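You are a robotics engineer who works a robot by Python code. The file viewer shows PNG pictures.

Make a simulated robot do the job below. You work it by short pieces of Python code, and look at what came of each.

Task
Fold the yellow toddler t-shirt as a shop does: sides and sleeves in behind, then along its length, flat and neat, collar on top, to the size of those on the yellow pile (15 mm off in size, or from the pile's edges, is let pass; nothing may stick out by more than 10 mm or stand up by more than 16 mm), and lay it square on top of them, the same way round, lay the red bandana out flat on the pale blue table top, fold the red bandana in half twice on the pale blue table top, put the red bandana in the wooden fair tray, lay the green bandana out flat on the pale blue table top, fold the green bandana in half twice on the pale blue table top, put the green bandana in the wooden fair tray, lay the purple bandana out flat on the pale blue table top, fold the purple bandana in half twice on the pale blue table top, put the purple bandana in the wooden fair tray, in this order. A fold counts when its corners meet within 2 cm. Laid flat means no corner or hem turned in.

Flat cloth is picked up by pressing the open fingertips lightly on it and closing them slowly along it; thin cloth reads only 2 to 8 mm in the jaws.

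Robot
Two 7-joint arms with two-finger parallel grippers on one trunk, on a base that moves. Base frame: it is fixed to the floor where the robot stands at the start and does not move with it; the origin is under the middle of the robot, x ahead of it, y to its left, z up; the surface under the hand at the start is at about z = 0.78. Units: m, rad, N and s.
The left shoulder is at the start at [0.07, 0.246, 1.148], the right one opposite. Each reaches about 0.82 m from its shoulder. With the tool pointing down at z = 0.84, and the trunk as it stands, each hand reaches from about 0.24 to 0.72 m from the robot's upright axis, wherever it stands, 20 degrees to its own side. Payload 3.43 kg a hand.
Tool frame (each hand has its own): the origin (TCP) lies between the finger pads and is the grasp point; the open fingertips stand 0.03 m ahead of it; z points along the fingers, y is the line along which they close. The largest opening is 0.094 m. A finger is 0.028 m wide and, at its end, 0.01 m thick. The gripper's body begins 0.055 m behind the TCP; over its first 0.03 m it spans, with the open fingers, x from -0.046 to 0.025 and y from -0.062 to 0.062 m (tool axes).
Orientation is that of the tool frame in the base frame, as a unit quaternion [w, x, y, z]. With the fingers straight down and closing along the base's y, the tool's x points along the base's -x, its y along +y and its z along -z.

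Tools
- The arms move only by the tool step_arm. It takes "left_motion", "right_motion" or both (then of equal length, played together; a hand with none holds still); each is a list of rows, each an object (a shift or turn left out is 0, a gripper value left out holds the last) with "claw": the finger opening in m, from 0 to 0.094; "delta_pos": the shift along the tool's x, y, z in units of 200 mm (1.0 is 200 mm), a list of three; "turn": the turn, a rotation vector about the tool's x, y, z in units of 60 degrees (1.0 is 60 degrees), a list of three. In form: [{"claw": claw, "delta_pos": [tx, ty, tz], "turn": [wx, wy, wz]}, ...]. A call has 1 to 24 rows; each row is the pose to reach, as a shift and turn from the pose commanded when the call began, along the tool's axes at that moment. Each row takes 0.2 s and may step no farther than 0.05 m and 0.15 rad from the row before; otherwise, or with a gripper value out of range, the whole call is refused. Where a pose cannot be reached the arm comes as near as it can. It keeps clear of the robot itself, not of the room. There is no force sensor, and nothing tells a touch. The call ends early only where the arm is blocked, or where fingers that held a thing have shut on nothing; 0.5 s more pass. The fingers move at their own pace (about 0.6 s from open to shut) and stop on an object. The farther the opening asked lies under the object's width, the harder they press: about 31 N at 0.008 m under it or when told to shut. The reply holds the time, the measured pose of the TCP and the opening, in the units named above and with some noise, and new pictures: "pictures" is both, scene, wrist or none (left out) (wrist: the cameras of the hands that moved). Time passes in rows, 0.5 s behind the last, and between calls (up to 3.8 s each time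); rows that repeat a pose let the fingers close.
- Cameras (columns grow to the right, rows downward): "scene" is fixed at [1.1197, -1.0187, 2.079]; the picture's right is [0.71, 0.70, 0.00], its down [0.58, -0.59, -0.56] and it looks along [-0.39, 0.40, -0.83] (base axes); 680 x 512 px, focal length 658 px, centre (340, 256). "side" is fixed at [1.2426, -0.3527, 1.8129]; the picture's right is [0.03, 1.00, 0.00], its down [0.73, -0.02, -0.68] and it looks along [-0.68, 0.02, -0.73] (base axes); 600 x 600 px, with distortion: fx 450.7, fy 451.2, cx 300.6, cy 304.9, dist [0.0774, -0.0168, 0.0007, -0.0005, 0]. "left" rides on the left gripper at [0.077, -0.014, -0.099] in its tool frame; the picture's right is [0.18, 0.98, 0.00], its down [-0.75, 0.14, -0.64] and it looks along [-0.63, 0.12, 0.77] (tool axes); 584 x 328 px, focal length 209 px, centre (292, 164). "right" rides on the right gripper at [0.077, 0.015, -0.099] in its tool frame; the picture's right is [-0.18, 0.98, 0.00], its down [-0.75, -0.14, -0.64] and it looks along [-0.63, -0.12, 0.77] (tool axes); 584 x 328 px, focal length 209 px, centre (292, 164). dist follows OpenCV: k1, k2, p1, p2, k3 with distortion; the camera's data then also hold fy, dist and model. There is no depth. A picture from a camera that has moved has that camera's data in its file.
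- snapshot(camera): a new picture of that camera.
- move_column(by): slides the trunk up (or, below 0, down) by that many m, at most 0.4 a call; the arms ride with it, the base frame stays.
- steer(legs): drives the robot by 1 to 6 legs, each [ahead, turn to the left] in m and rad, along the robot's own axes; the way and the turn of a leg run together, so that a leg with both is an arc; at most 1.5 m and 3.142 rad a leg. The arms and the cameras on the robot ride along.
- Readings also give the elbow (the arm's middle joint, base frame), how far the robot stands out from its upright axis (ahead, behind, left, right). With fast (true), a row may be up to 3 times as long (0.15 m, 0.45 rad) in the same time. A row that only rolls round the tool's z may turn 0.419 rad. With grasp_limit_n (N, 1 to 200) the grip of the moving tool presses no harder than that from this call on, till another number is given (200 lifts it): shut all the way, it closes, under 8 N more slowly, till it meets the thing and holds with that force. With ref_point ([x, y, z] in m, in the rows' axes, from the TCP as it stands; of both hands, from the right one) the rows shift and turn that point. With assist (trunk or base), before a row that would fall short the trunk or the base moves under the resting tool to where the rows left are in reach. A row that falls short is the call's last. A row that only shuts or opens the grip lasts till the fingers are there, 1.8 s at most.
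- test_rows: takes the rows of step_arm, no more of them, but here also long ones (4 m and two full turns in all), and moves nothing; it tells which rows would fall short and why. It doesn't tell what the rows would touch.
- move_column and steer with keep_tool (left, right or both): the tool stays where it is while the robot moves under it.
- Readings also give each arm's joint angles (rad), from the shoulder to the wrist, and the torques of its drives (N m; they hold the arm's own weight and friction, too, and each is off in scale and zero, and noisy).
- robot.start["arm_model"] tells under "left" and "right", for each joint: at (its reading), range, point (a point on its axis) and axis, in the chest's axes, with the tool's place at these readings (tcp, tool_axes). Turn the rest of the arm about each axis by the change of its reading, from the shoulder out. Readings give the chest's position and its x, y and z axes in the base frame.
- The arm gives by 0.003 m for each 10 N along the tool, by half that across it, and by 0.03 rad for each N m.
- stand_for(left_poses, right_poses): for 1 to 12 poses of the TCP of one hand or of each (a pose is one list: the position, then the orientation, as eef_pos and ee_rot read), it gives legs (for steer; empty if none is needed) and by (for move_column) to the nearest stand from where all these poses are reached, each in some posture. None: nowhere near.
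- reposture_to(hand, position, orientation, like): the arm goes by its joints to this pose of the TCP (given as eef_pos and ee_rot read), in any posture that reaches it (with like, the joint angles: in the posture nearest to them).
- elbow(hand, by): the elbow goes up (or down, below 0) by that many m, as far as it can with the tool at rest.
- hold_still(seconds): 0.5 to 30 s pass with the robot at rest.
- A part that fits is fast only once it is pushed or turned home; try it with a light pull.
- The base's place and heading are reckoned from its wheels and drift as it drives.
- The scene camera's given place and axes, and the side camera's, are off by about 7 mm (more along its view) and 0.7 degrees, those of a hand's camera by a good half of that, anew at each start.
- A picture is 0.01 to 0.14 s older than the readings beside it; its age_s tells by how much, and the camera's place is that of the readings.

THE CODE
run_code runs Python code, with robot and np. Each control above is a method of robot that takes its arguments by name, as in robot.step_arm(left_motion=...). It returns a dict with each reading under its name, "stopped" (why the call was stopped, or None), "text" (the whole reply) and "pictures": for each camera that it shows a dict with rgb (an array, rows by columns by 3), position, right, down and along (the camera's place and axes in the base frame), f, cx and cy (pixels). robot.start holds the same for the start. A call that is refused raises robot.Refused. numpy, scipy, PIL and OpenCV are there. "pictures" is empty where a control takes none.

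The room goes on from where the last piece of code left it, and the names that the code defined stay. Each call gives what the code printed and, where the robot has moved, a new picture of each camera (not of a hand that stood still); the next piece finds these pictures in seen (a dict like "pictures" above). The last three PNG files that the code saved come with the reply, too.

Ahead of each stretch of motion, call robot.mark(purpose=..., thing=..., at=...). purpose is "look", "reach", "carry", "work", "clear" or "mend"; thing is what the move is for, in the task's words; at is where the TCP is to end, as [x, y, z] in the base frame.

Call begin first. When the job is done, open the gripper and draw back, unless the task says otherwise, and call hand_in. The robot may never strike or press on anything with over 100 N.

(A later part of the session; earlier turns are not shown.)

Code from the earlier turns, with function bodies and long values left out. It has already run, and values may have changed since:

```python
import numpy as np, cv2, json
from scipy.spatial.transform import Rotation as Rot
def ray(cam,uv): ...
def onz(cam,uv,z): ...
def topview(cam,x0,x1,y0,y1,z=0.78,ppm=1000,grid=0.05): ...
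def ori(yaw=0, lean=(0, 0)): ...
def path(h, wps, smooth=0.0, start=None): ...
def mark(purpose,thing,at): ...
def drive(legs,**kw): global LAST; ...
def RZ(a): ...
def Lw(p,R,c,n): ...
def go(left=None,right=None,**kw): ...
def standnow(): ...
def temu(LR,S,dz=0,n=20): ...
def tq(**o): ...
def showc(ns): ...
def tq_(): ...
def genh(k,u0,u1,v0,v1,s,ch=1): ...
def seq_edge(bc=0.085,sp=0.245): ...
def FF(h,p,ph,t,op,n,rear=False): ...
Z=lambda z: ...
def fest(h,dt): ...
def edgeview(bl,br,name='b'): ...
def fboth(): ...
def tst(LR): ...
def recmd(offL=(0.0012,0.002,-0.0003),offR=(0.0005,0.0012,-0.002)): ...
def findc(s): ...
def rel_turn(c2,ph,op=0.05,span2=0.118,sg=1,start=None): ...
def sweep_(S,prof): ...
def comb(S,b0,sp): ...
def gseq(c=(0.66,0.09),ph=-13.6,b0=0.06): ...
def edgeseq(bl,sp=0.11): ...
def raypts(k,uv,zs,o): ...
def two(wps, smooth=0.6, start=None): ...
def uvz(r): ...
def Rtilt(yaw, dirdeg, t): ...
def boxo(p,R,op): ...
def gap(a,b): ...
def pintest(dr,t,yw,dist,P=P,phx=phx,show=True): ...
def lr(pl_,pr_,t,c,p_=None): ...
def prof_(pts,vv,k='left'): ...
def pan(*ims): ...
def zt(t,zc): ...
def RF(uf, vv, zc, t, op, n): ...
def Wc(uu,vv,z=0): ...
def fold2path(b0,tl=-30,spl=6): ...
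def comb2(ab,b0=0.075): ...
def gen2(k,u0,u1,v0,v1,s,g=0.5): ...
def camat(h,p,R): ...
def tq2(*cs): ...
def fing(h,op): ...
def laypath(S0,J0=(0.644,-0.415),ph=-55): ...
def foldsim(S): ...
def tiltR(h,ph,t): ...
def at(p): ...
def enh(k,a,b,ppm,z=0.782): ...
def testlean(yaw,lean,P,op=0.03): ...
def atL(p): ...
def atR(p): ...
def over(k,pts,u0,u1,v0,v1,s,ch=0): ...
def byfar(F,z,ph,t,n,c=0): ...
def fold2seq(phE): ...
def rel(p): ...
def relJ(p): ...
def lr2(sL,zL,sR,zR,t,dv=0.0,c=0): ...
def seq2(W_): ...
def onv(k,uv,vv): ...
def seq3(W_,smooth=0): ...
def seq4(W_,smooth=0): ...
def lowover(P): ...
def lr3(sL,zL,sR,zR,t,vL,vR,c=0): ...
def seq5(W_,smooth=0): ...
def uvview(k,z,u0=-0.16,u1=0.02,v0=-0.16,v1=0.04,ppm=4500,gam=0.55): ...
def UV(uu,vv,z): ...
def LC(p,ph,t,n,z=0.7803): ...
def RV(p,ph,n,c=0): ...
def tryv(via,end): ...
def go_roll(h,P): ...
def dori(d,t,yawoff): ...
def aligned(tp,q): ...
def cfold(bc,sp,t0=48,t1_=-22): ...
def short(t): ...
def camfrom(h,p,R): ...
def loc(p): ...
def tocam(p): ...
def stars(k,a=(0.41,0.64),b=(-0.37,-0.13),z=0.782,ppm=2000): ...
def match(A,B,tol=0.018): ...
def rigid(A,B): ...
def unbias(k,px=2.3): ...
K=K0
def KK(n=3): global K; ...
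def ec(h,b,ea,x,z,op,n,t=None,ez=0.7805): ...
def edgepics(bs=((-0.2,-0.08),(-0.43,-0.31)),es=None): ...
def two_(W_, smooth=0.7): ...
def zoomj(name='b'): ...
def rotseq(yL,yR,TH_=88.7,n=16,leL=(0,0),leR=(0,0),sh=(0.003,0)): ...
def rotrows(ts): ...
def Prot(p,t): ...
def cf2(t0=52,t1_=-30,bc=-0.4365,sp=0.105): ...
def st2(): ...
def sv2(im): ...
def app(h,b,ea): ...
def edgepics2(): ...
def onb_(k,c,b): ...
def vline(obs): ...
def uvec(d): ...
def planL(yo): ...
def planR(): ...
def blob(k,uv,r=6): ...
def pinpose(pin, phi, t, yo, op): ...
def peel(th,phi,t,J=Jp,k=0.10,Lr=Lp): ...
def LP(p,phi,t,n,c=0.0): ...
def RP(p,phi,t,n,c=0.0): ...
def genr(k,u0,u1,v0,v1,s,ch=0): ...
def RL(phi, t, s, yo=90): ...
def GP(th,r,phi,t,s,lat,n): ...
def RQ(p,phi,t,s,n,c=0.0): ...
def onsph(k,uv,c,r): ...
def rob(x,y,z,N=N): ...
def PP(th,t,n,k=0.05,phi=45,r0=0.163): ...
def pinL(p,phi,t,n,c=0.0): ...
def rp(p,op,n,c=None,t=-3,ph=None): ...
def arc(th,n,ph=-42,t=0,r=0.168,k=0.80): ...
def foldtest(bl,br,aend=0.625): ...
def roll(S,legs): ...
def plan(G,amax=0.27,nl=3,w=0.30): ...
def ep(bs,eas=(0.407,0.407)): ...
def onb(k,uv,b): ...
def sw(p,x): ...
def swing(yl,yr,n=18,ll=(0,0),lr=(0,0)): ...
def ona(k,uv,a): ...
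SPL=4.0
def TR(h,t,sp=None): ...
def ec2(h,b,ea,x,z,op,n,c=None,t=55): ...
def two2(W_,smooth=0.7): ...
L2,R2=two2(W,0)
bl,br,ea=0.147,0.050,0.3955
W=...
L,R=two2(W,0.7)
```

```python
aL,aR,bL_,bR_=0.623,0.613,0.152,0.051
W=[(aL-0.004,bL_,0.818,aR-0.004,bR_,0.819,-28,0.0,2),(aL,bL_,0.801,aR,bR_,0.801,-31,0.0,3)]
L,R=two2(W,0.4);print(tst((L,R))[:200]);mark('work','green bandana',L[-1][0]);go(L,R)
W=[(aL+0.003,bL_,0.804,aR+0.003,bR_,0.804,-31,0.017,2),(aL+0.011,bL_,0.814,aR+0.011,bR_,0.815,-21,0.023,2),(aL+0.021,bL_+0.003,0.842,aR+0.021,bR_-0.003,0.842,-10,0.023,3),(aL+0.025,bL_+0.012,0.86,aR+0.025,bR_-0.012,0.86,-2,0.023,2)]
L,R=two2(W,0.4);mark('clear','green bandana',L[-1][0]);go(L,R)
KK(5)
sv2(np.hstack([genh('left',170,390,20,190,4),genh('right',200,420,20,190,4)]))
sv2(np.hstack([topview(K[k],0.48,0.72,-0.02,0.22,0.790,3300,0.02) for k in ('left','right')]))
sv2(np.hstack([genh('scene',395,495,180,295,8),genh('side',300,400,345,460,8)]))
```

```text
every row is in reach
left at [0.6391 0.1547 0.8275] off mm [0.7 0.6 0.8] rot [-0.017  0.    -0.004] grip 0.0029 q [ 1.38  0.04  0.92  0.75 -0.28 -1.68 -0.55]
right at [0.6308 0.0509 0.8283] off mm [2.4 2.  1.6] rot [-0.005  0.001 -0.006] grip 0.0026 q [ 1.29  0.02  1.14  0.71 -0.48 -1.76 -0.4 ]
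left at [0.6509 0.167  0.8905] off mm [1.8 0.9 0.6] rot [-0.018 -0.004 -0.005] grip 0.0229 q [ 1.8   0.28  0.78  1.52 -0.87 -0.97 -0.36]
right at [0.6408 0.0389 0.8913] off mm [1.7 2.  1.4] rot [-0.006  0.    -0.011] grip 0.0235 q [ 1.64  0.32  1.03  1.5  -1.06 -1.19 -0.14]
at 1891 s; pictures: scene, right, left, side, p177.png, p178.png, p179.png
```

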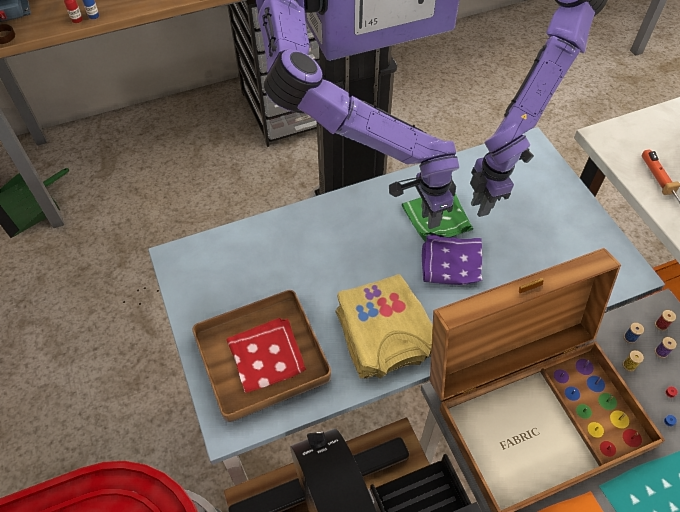

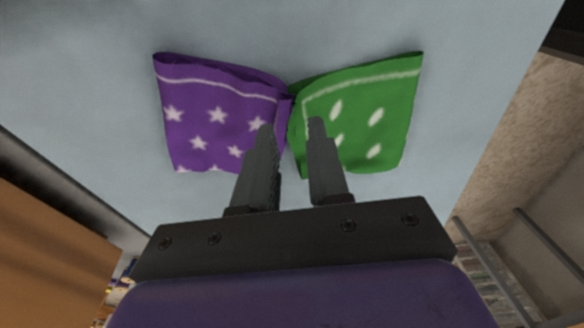

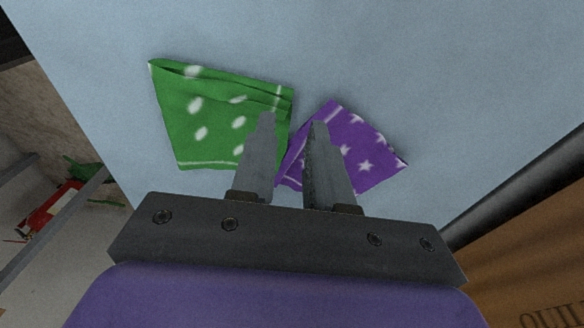

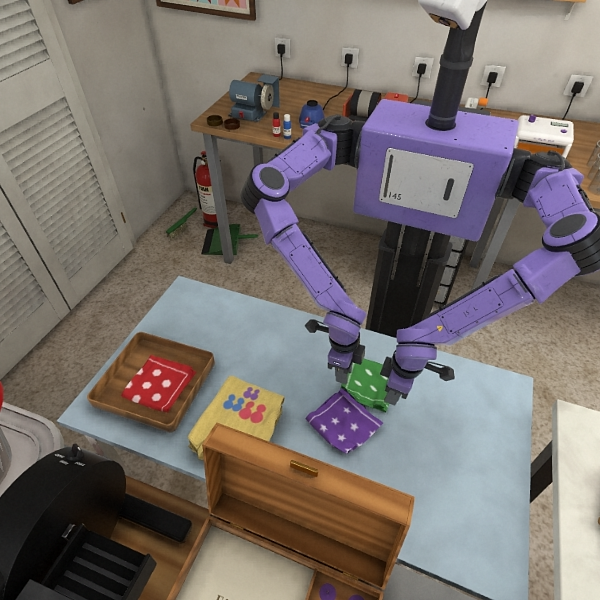

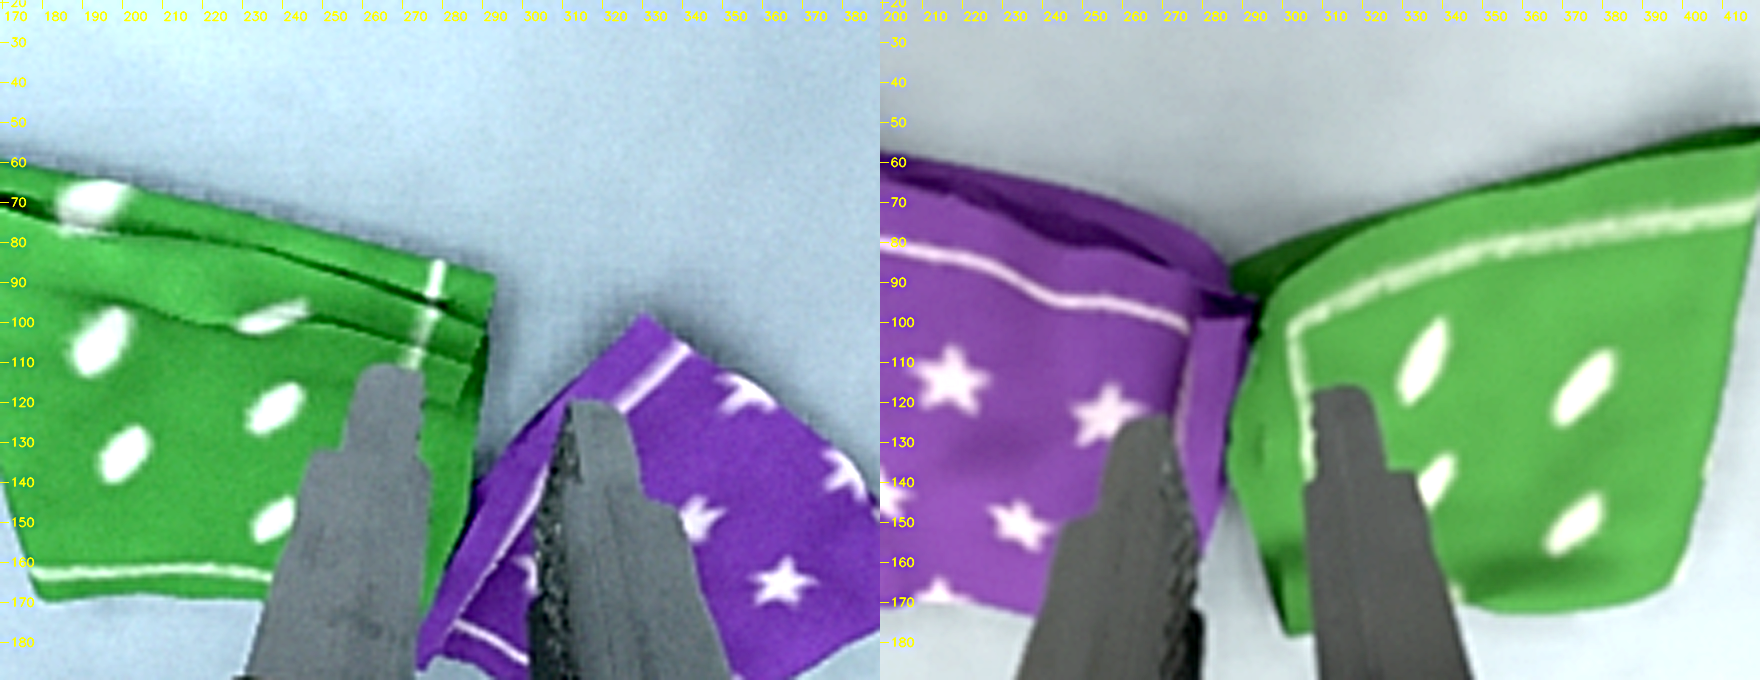

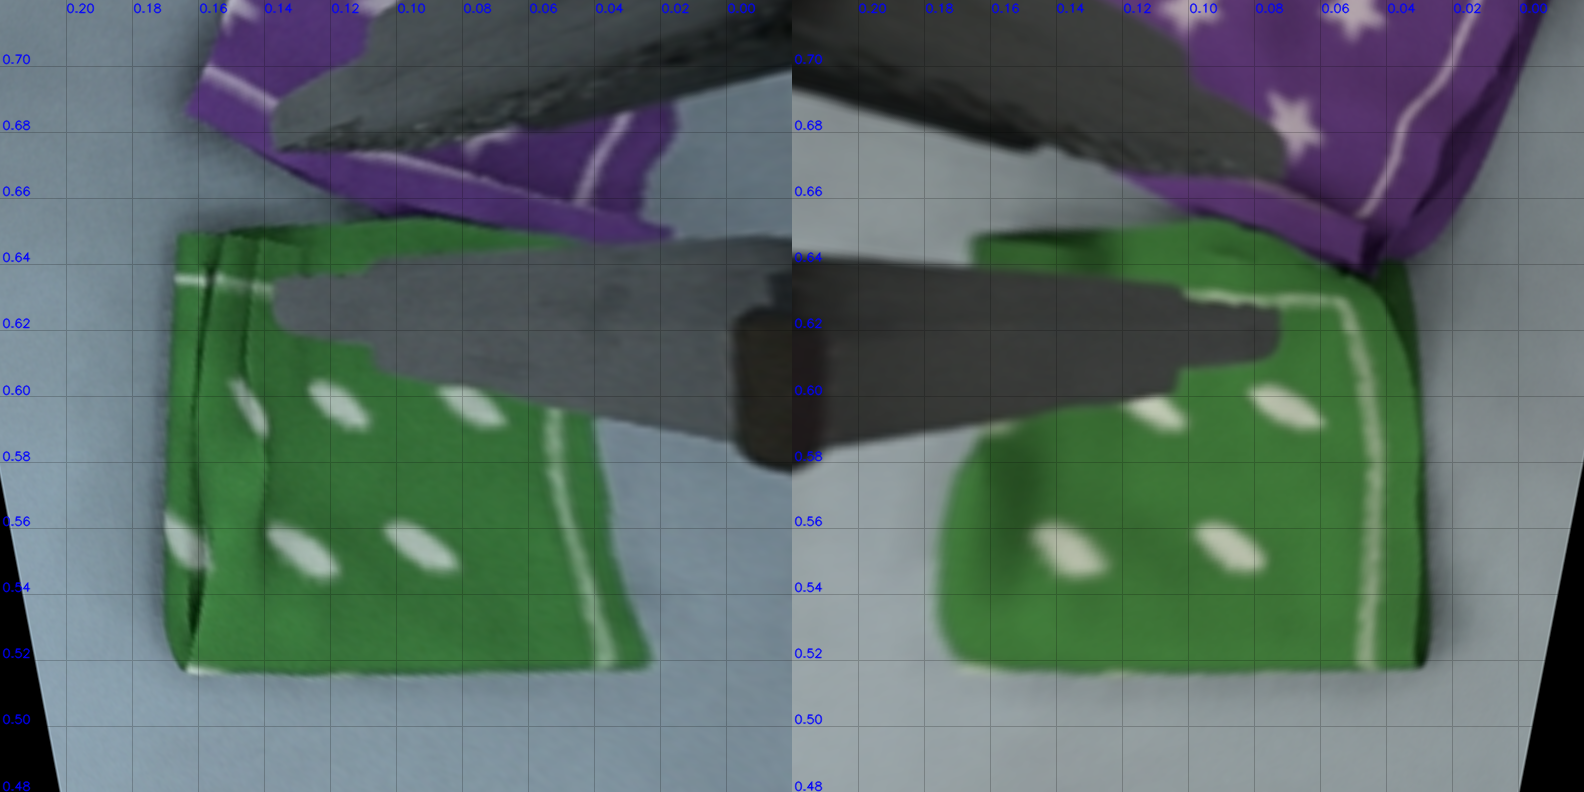

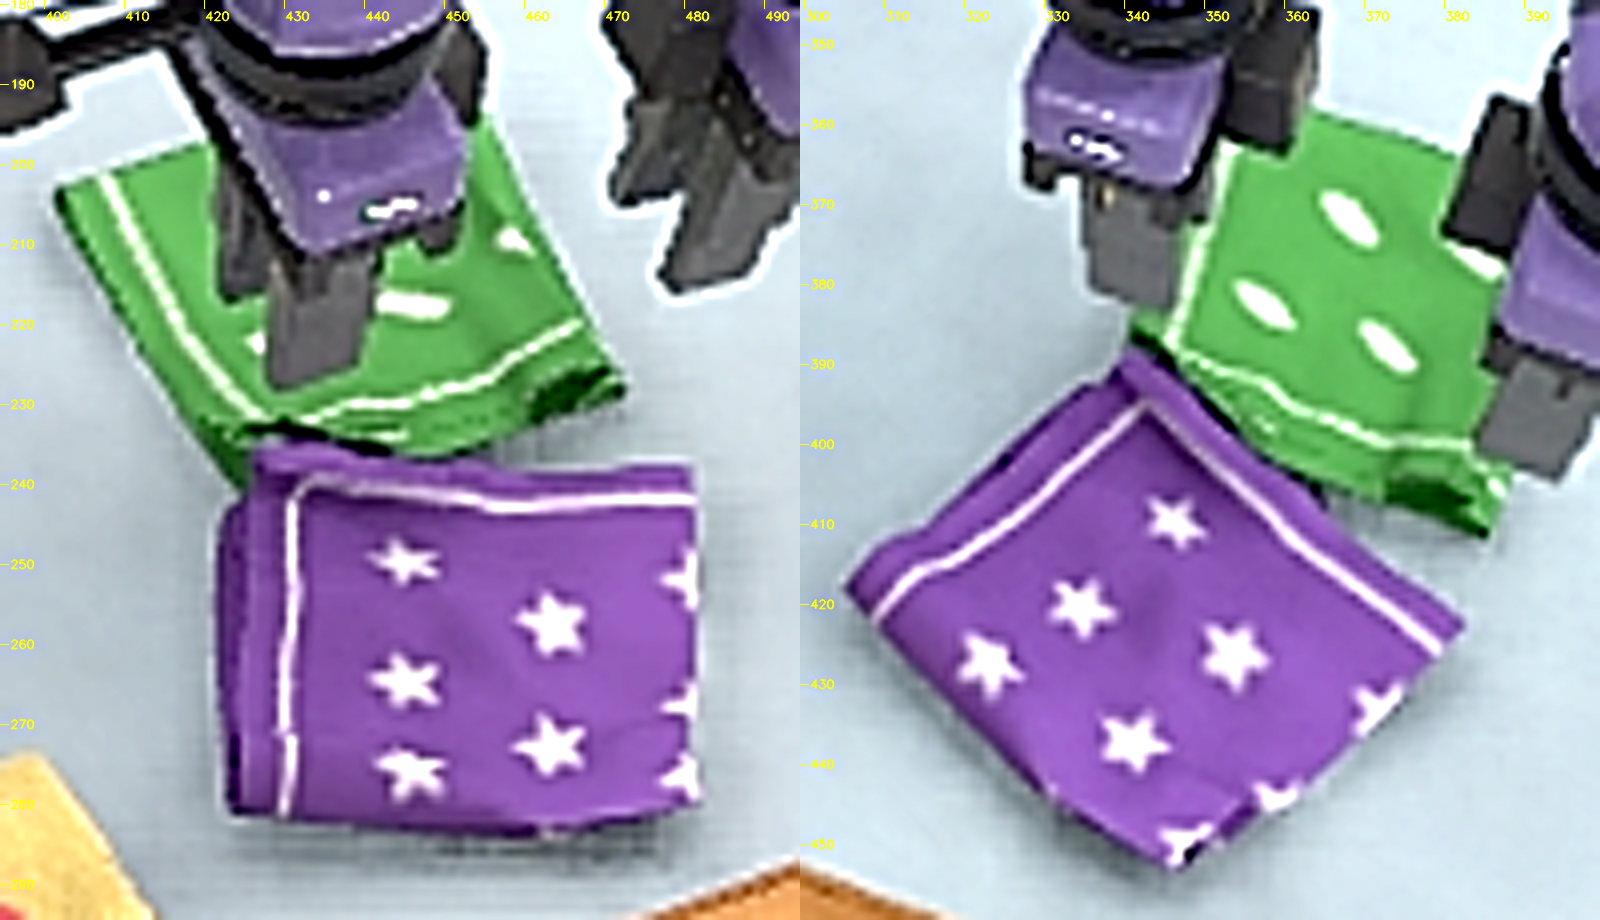

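```python
def HR(h,ph,t,sp=None): return RZ(ph)@TR(h,t,sp)
def pin2(h,pin,ph,t,op,n,c=None,sp=None):
    R_=HR(h,ph,t,sp);y=R_[:,1]*np.sign(R_[:,1]@uvec(ph));return Lw(np.array(pin)+y*op/2,R_,op if c is None else c,n)
def pr2(W_,smooth=0.7,sp=None):
    # rows: (centre xyz, phi, span, tilt, claw, n)
    return [path(h,[Lw(np.array(w[0])+s*uvec(w[1]+90)*w[2]/2,HR(h,w[1],w[3],sp),w[4],w[5]) for w in W_],smooth) for h,s in(('left',1),('right',-1))]
W=[((0.765,0.048,0.81),-19,0.10,-3,0.042,1),((0.765,0.048,0.781),-19,0.10,-3,0.042,1),((0.746,0.054,0.783),-19,0.10,-3,0,1),((0.742,0.062,0.81),-15,0.10,3,0,1),((0.715,0.082,0.858),-7,0.10,8,0,2),((0.665,0.098,0.888),0,0.10,10,0,2),((0.60,0.10,0.872),0,0.10,22,0,2),((0.545,0.10,0.812),0,0.10,31,0,3),((0.52,0.10,0.85),0,0.10,10,0.023,2),((0.52,0.10,0.782),0,0.10,3,0.05,2),((0.545,0.10,0.782),0,0.10,3,0.0,1),((0.62,0.10,0.93),0,0.10,0,0.0,3)]
LR=pr2(W,0)
for S in[(0.22,0.093,0),(0.24,0.09,-5),(0.26,0.09,-5),(0.25,0.085,-10)]:
    for dz in(0,-0.05):print(S,dz,temu(LR,S,dz,24)[:220])
```

```text
(0.22, 0.093, 0) 0 every row is in reach
(0.22, 0.093, 0) -0.05 every row is in reach
(0.24, 0.09, -5) 0 every row is in reach
(0.24, 0.09, -5) -0.05 left hand would fall short: row 15 (row 15: joint 4 at its end (1 is at the shoulder); short by 0.018 m and 0.14 rad; another posture of the arm reaches the last pose; with assist the robot looks for a place from which t
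(0.26, 0.09, -5) 0 every row is in reach
(0.26, 0.09, -5) -0.05 left hand would fall short: row 12, 13, 14, 15 (row 12: joint 4 at its end (1 is at the shoulder); short by 0.029 m and 0.052 rad; another posture of the arm reaches the last pose; with assist the robot looks for a place
(0.25, 0.085, -10) 0 every row is in reach
(0.25, 0.085, -10) -0.05 left hand would fall short: row 10, 11, 12, 13, 14, 15, 16 (row 10: joint 4 at its end (1 is at the shoulder); short by 0.013 m and 0.035 rad; another posture of the arm reaches the last pose; with assist the robot looks
at 1891 s; pictures: scene, side
```

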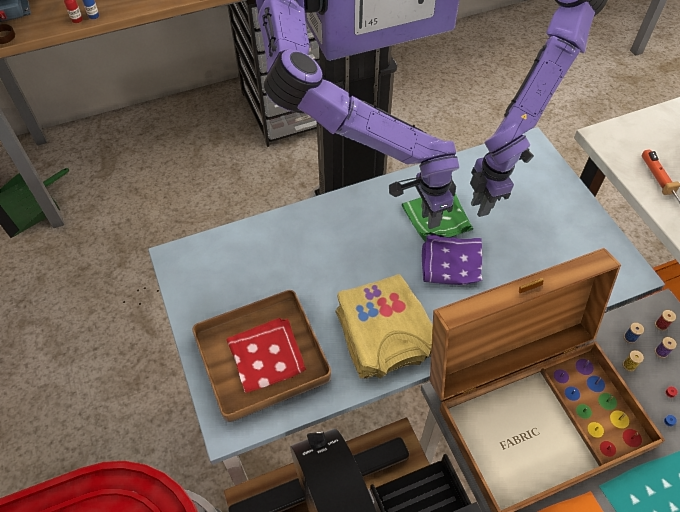

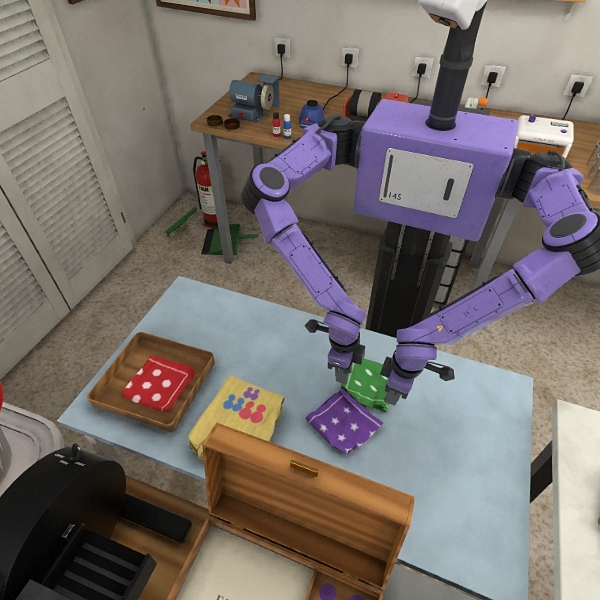

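```python
pR_=np.array([0.729,0.007,0.781]);pL_=np.array([0.762,0.101,0.781]);PH=-19
mark('reach','purple bandana',pL_+Z(0.06));drive([[0.08,0.0]]);print(standnow())
L=path('left',[pin2('left',pL_+Z(0.034),PH,-3,0.042,8,sp=3)],0.6);R=path('right',[pin2('right',pR_+Z(0.034),PH,-3,0.042,8,sp=3)],0.6)
print(tst((L,R))[:200],min(gap(l,r) for l,r in zip(L,R)));go(L,R)
KK(4)
sv2(np.hstack([topview(K[k],0.60,0.84,-0.05,0.19,0.788,3300,0.02) for k in ('left','right')]))
sv2(np.hstack([genh('left',120,420,0,190,3),genh('right',170,470,0,190,3)]))
sv2(np.hstack([genh('scene',395,495,180,295,8),genh('side',300,400,345,460,8)]))
```

```text
[0.2417, 0.005, -0.41] [0.57, 0.27, 0.38, 0.39]
left at [0.7291 0.1679 0.8916] off mm [2.3 1.2 1.6] rot [-0.018 -0.004 -0.006] grip 0.0229 q [ 1.8   0.28  0.78  1.52 -0.87 -0.97 -0.36]
right at [0.7197 0.0396 0.8929] off mm [2.7 2.1 2.9] rot [-0.008 -0.001 -0.012] grip 0.0235 q [ 1.64  0.32  1.03  1.5  -1.06 -1.19 -0.14]
[ 0.22003877  0.08932745 -0.11957542  1.2383    ]
every row is in reach 0.017
left at [0.7874 0.0951 0.8459] off mm [ 3.6 -0.1  2.1] rot [-0.02   0.001 -0.004] grip 0.0429 q [ 1.49 -0.04  0.92  0.85 -0.73 -1.23 -0.8 ]
right at [ 7.542e-01 -4.000e-04  8.451e-01] off mm [4.4 1.5 1.3] rot [-0.007  0.003 -0.013] grip 0.0426 q [ 1.56  0.31  0.96  1.32 -1.03 -1.11 -0.01]
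at 1895 s; pictures: scene, right, left, side, p180.png, p181.png, p182.png
```

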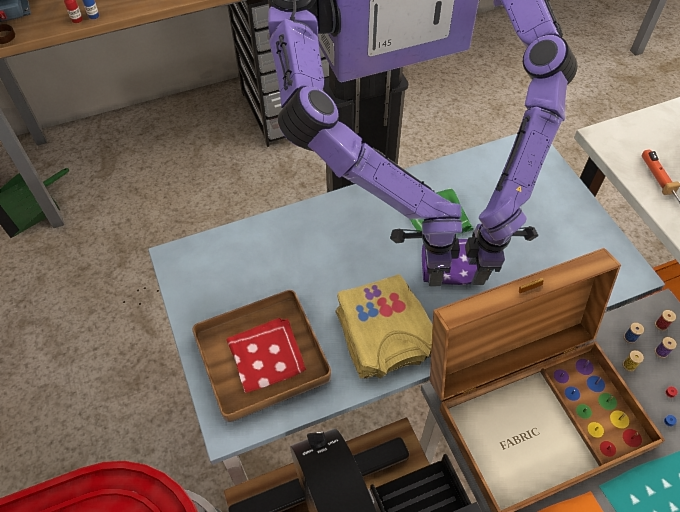

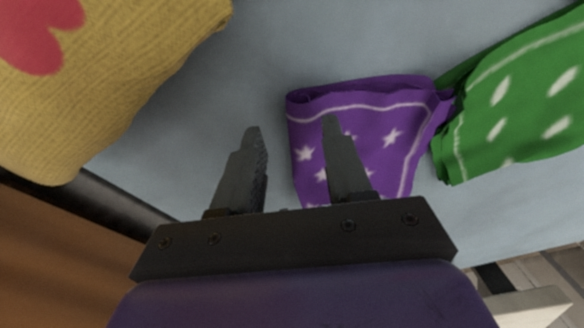

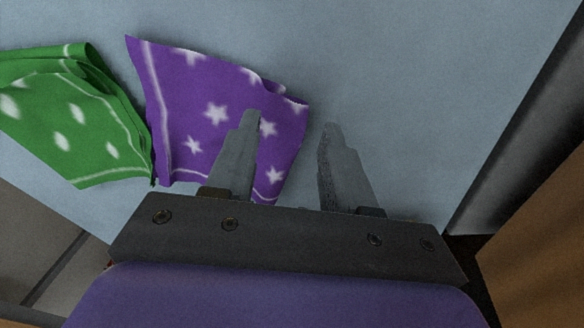

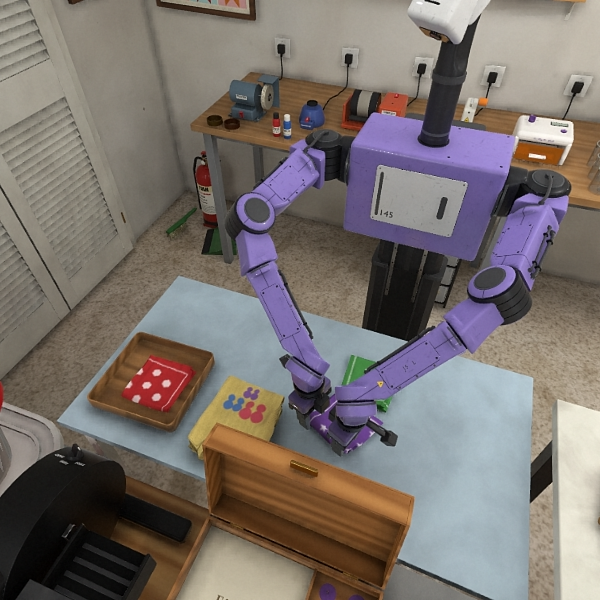

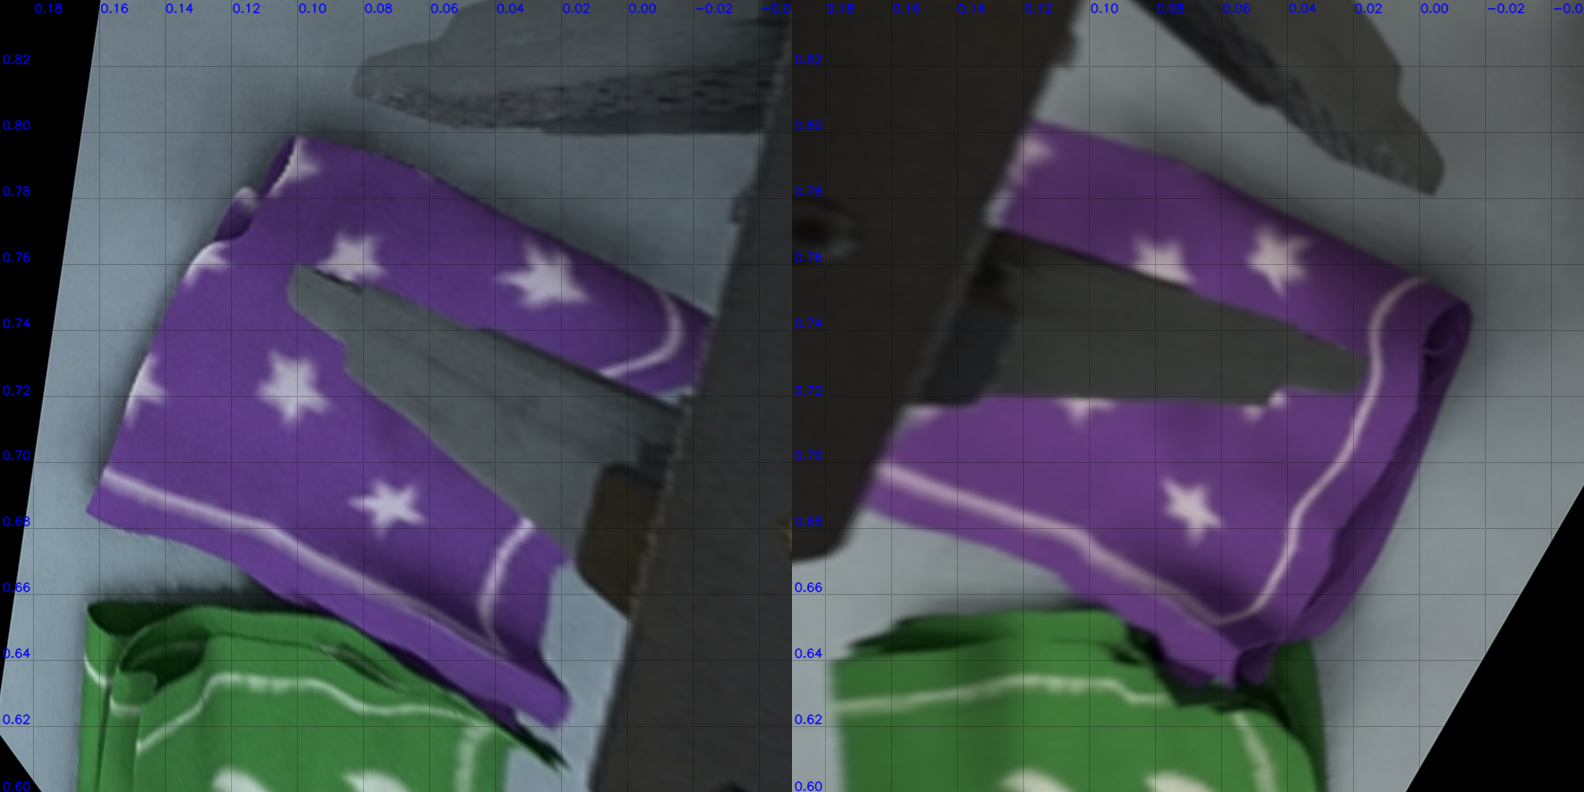

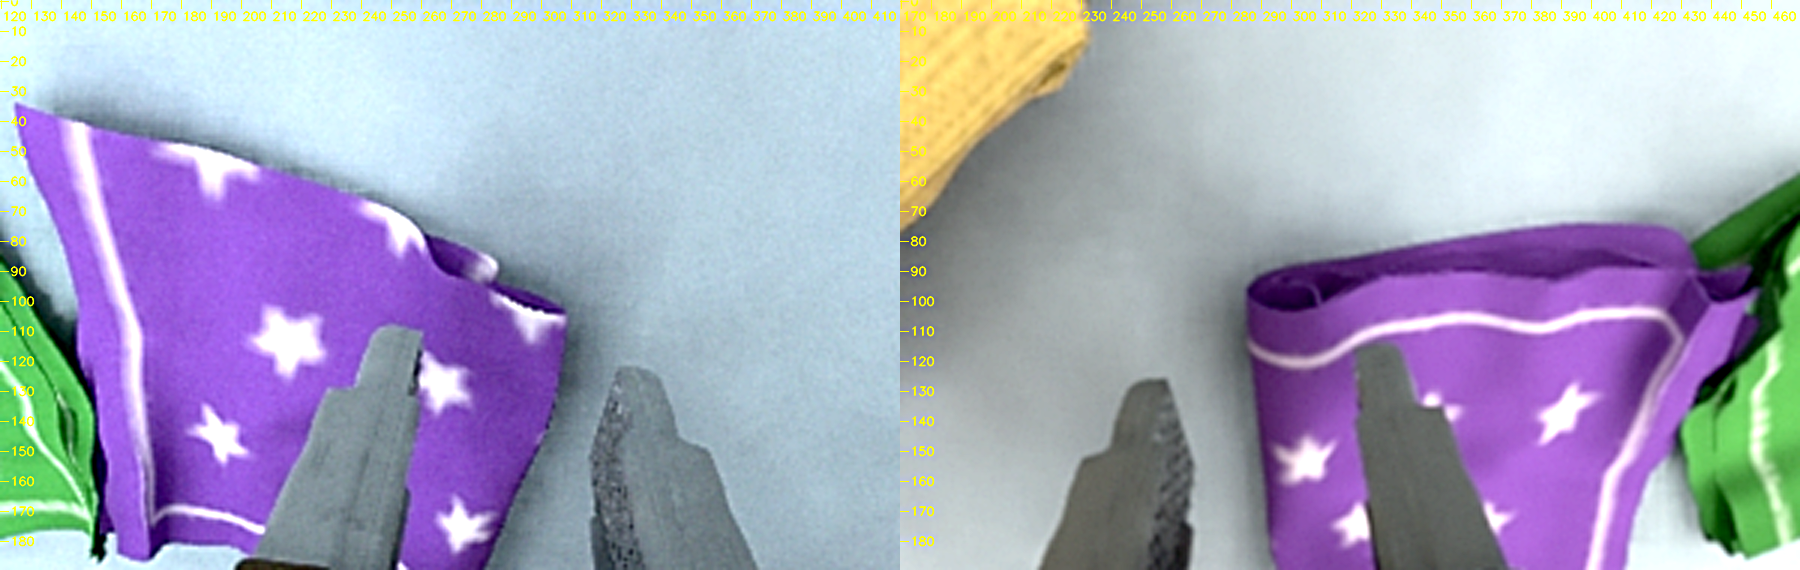

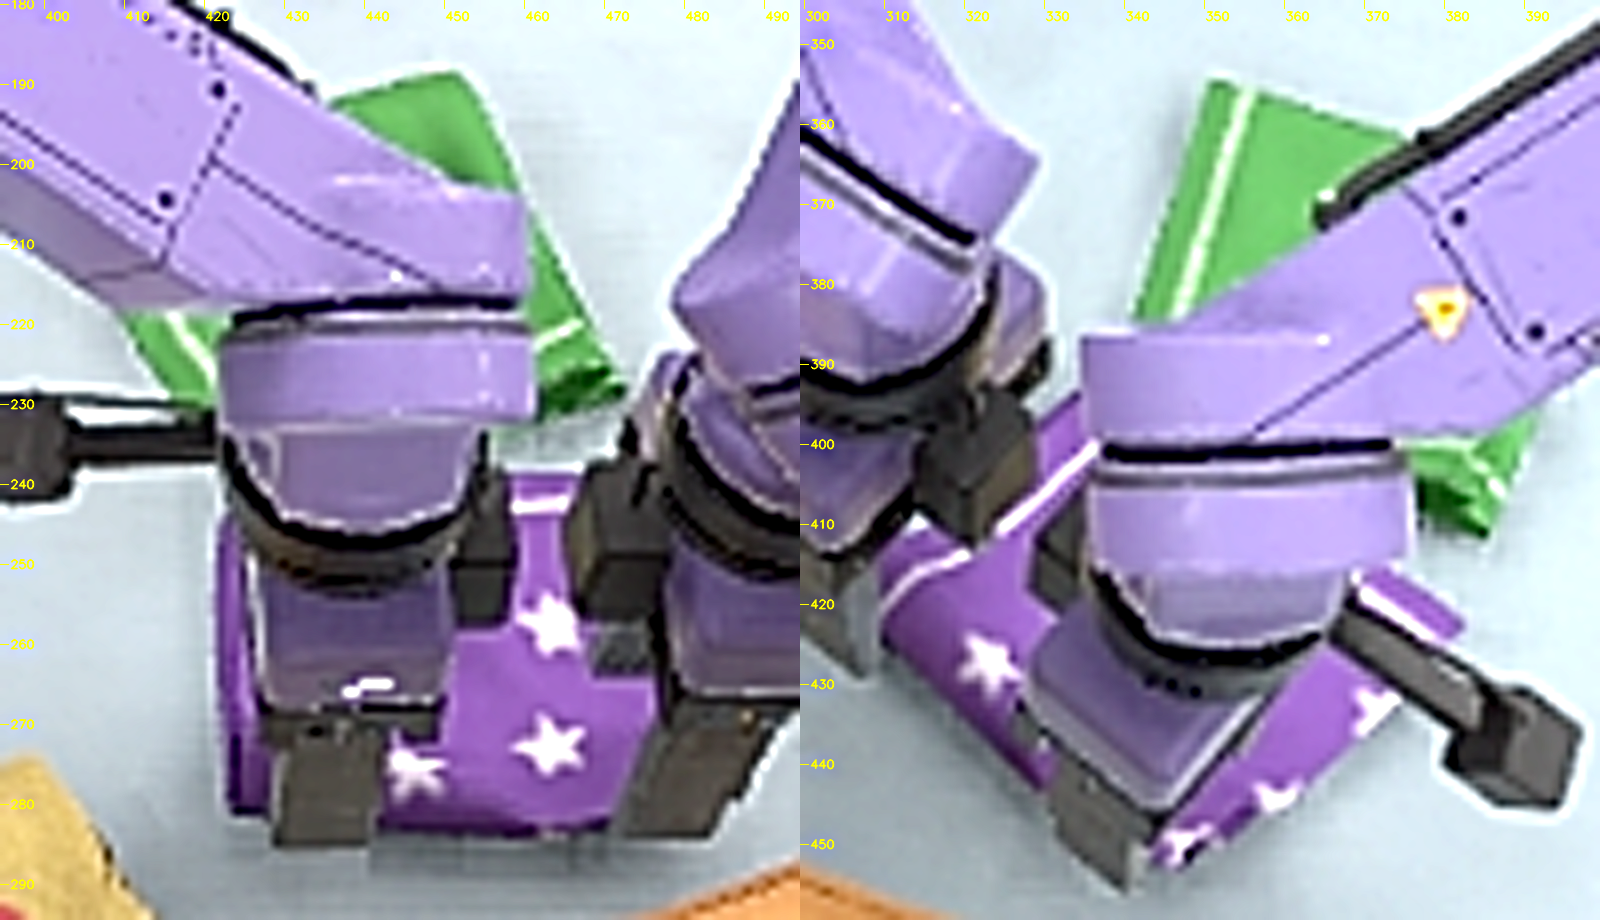

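```python
PH=-23;SP=5.0
pR_=np.array([0.7186,0.018,0.7818]);pL_=np.array([0.7575,0.1055,0.781])
def pinchW(h,p,ph,t,op0,sp,n=6,pre=3):
    W=[pin2(h,p+Z(0.016),ph,t,op0,pre,sp=sp),pin2(h,p+Z(0.003),ph,t,op0,2,sp=sp),pin2(h,p,ph,t,op0,1,sp=sp)]
    for op in np.linspace(op0,0.012,n)[1:]:W.append(pin2(h,p,ph,t,op,1,sp=sp))
    W+=[pin2(h,p,ph,t,0.005,1,0.0,sp=sp),pin2(h,p,ph,t,0.004,3,0.0,sp=sp)]
    return path(h,W,0.0)
L=pinchW('left',pL_,PH,-2.5,0.054,SP,7);R=pinchW('right',pR_,PH,-2.5,0.054,SP,7)
print(tst((L,R))[:200],min(gap(l,r) for l,r in zip(L,R)))
mark('reach','purple bandana',L[-1][0]);go(L,R)
KK(3)
sv2(np.hstack([genh('left',140,380,20,190,4),genh('right',220,460,20,190,4)]))
```

```text
every row is in reach 0.017
left at [0.7656 0.1056 0.8129] off mm [ 4.1 -1.   2.1] rot [-0.018 -0.005 -0.006] grip 0.0041 q [ 1.47  0.02  0.88  0.97 -0.8  -1.09 -0.88]
right at [0.7257 0.0161 0.8133] off mm [5.1 1.8 1.7] rot [-0.007  0.003 -0.011] grip 0.0041 q [ 1.53  0.29  0.91  1.39 -1.15 -0.96  0.13]
at 1899 s; pictures: scene, right, left, side, p183.png
```

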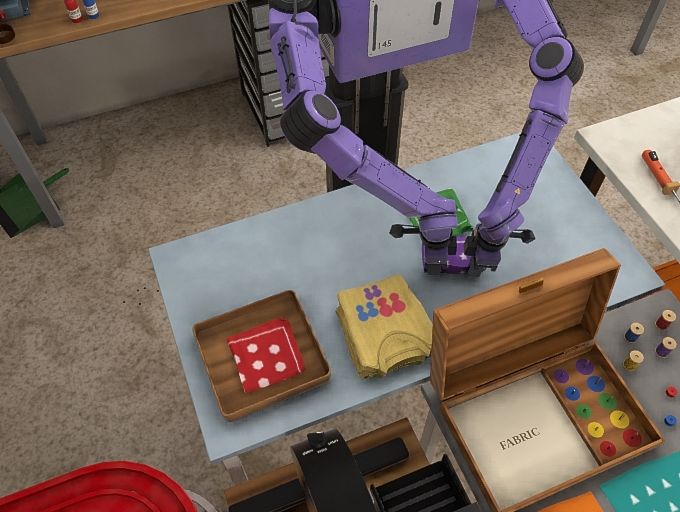

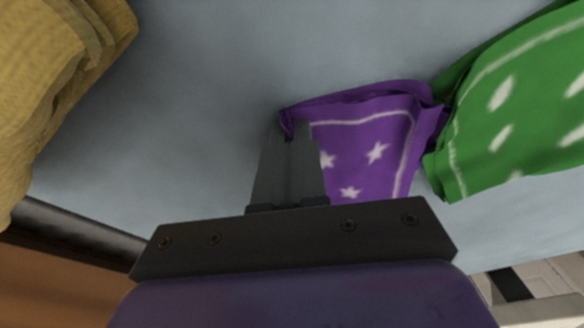

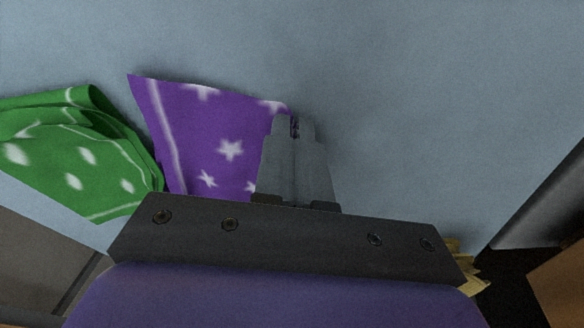

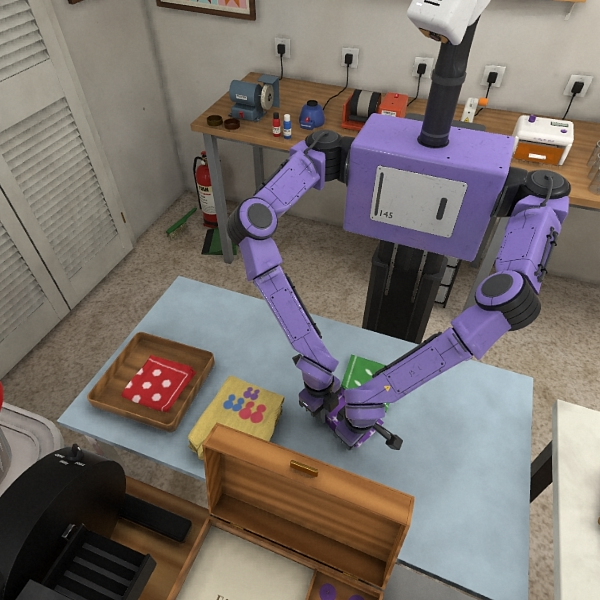

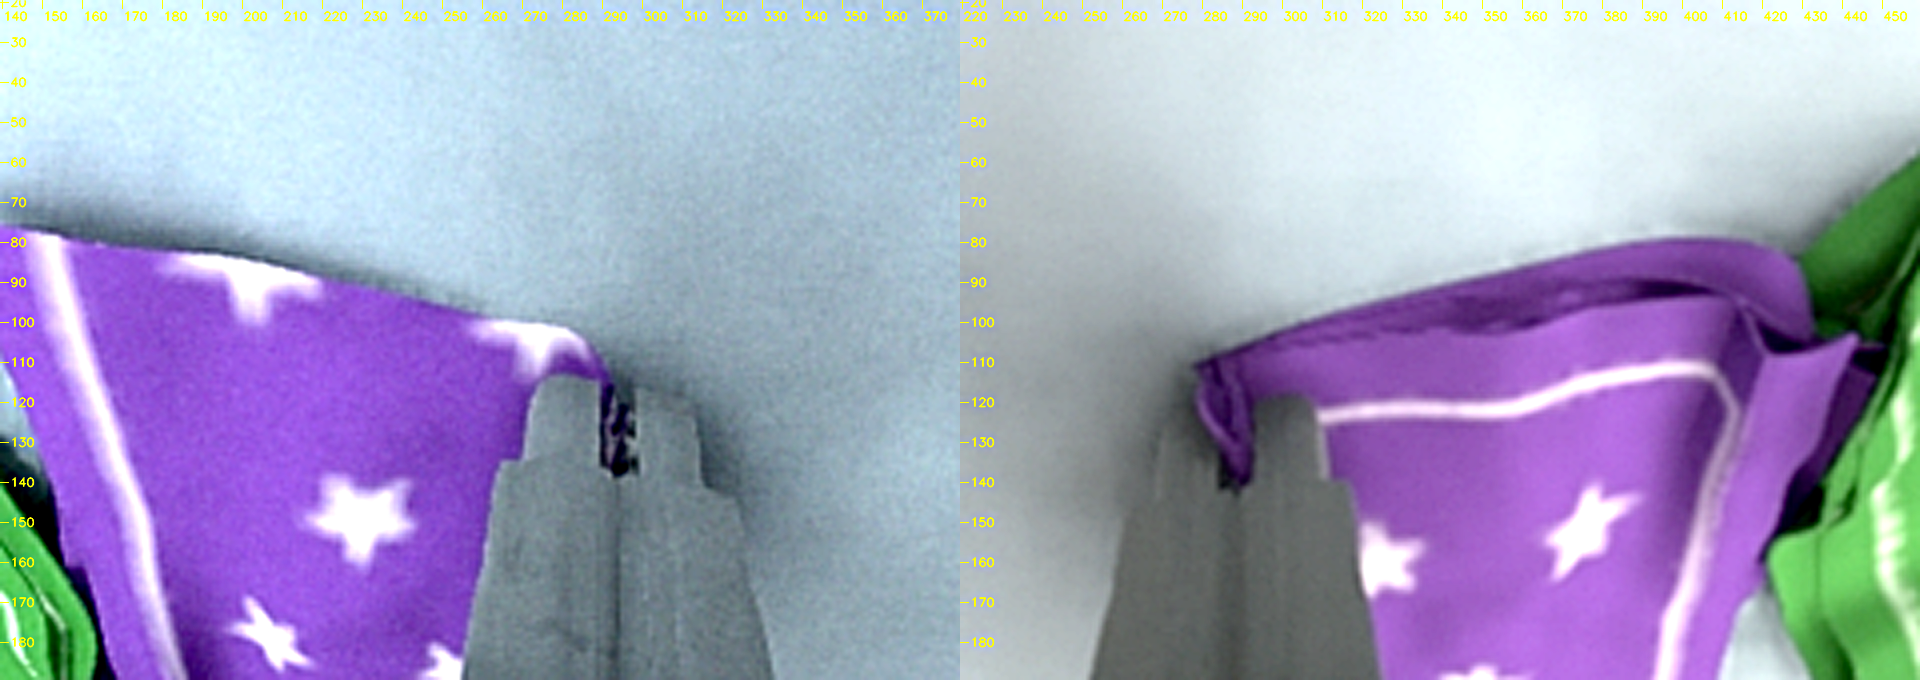

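```python
SPAN=0.0957
def cen(r,ph): return np.array(r)+uvec(ph+90)*SPAN/2+np.array([-0.0045,-0.001,-0.0015])
W=[(cen((0.720,0.028,0.808),-19),-19,SPAN,0,0.0,3),(cen((0.696,0.041,0.846),-8),-8,SPAN,6,0.0,4),(cen((0.670,0.047,0.867),0),0,SPAN,12,0.0,4),(cen((0.660,0.047,0.880),0),0,SPAN,16,0.0,3)]
L,R=pr2(W,0.6,sp=SP);print(tst((L,R))[:200])
mark('carry','purple bandana',L[-1][0]);go(L,R)
KK(5)
sv2(np.hstack([genh('left',220,380,20,190,5),genh('right',210,370,20,190,5)]))
sv2(np.hstack([genh('scene',395,495,180,270,9),genh('side',310,410,345,435,9)]))
```

```text
every row is in reach
left at [0.6515 0.146  0.9076] off mm [4.2 1.7 0.4] rot [-0.02  -0.004 -0.003] grip 0.0041 q [ 2.14  0.07  0.56  2.04 -1.73 -0.55  0.57]
right at [0.6524 0.0467 0.9087] off mm [5.2 3.3 1.5] rot [-0.006  0.002 -0.012] grip 0.0041 q [ 1.85  0.33  0.86  2.   -1.67 -1.    0.49]
at 1902 s; pictures: scene, right, left, side, p184.png, p185.png
```

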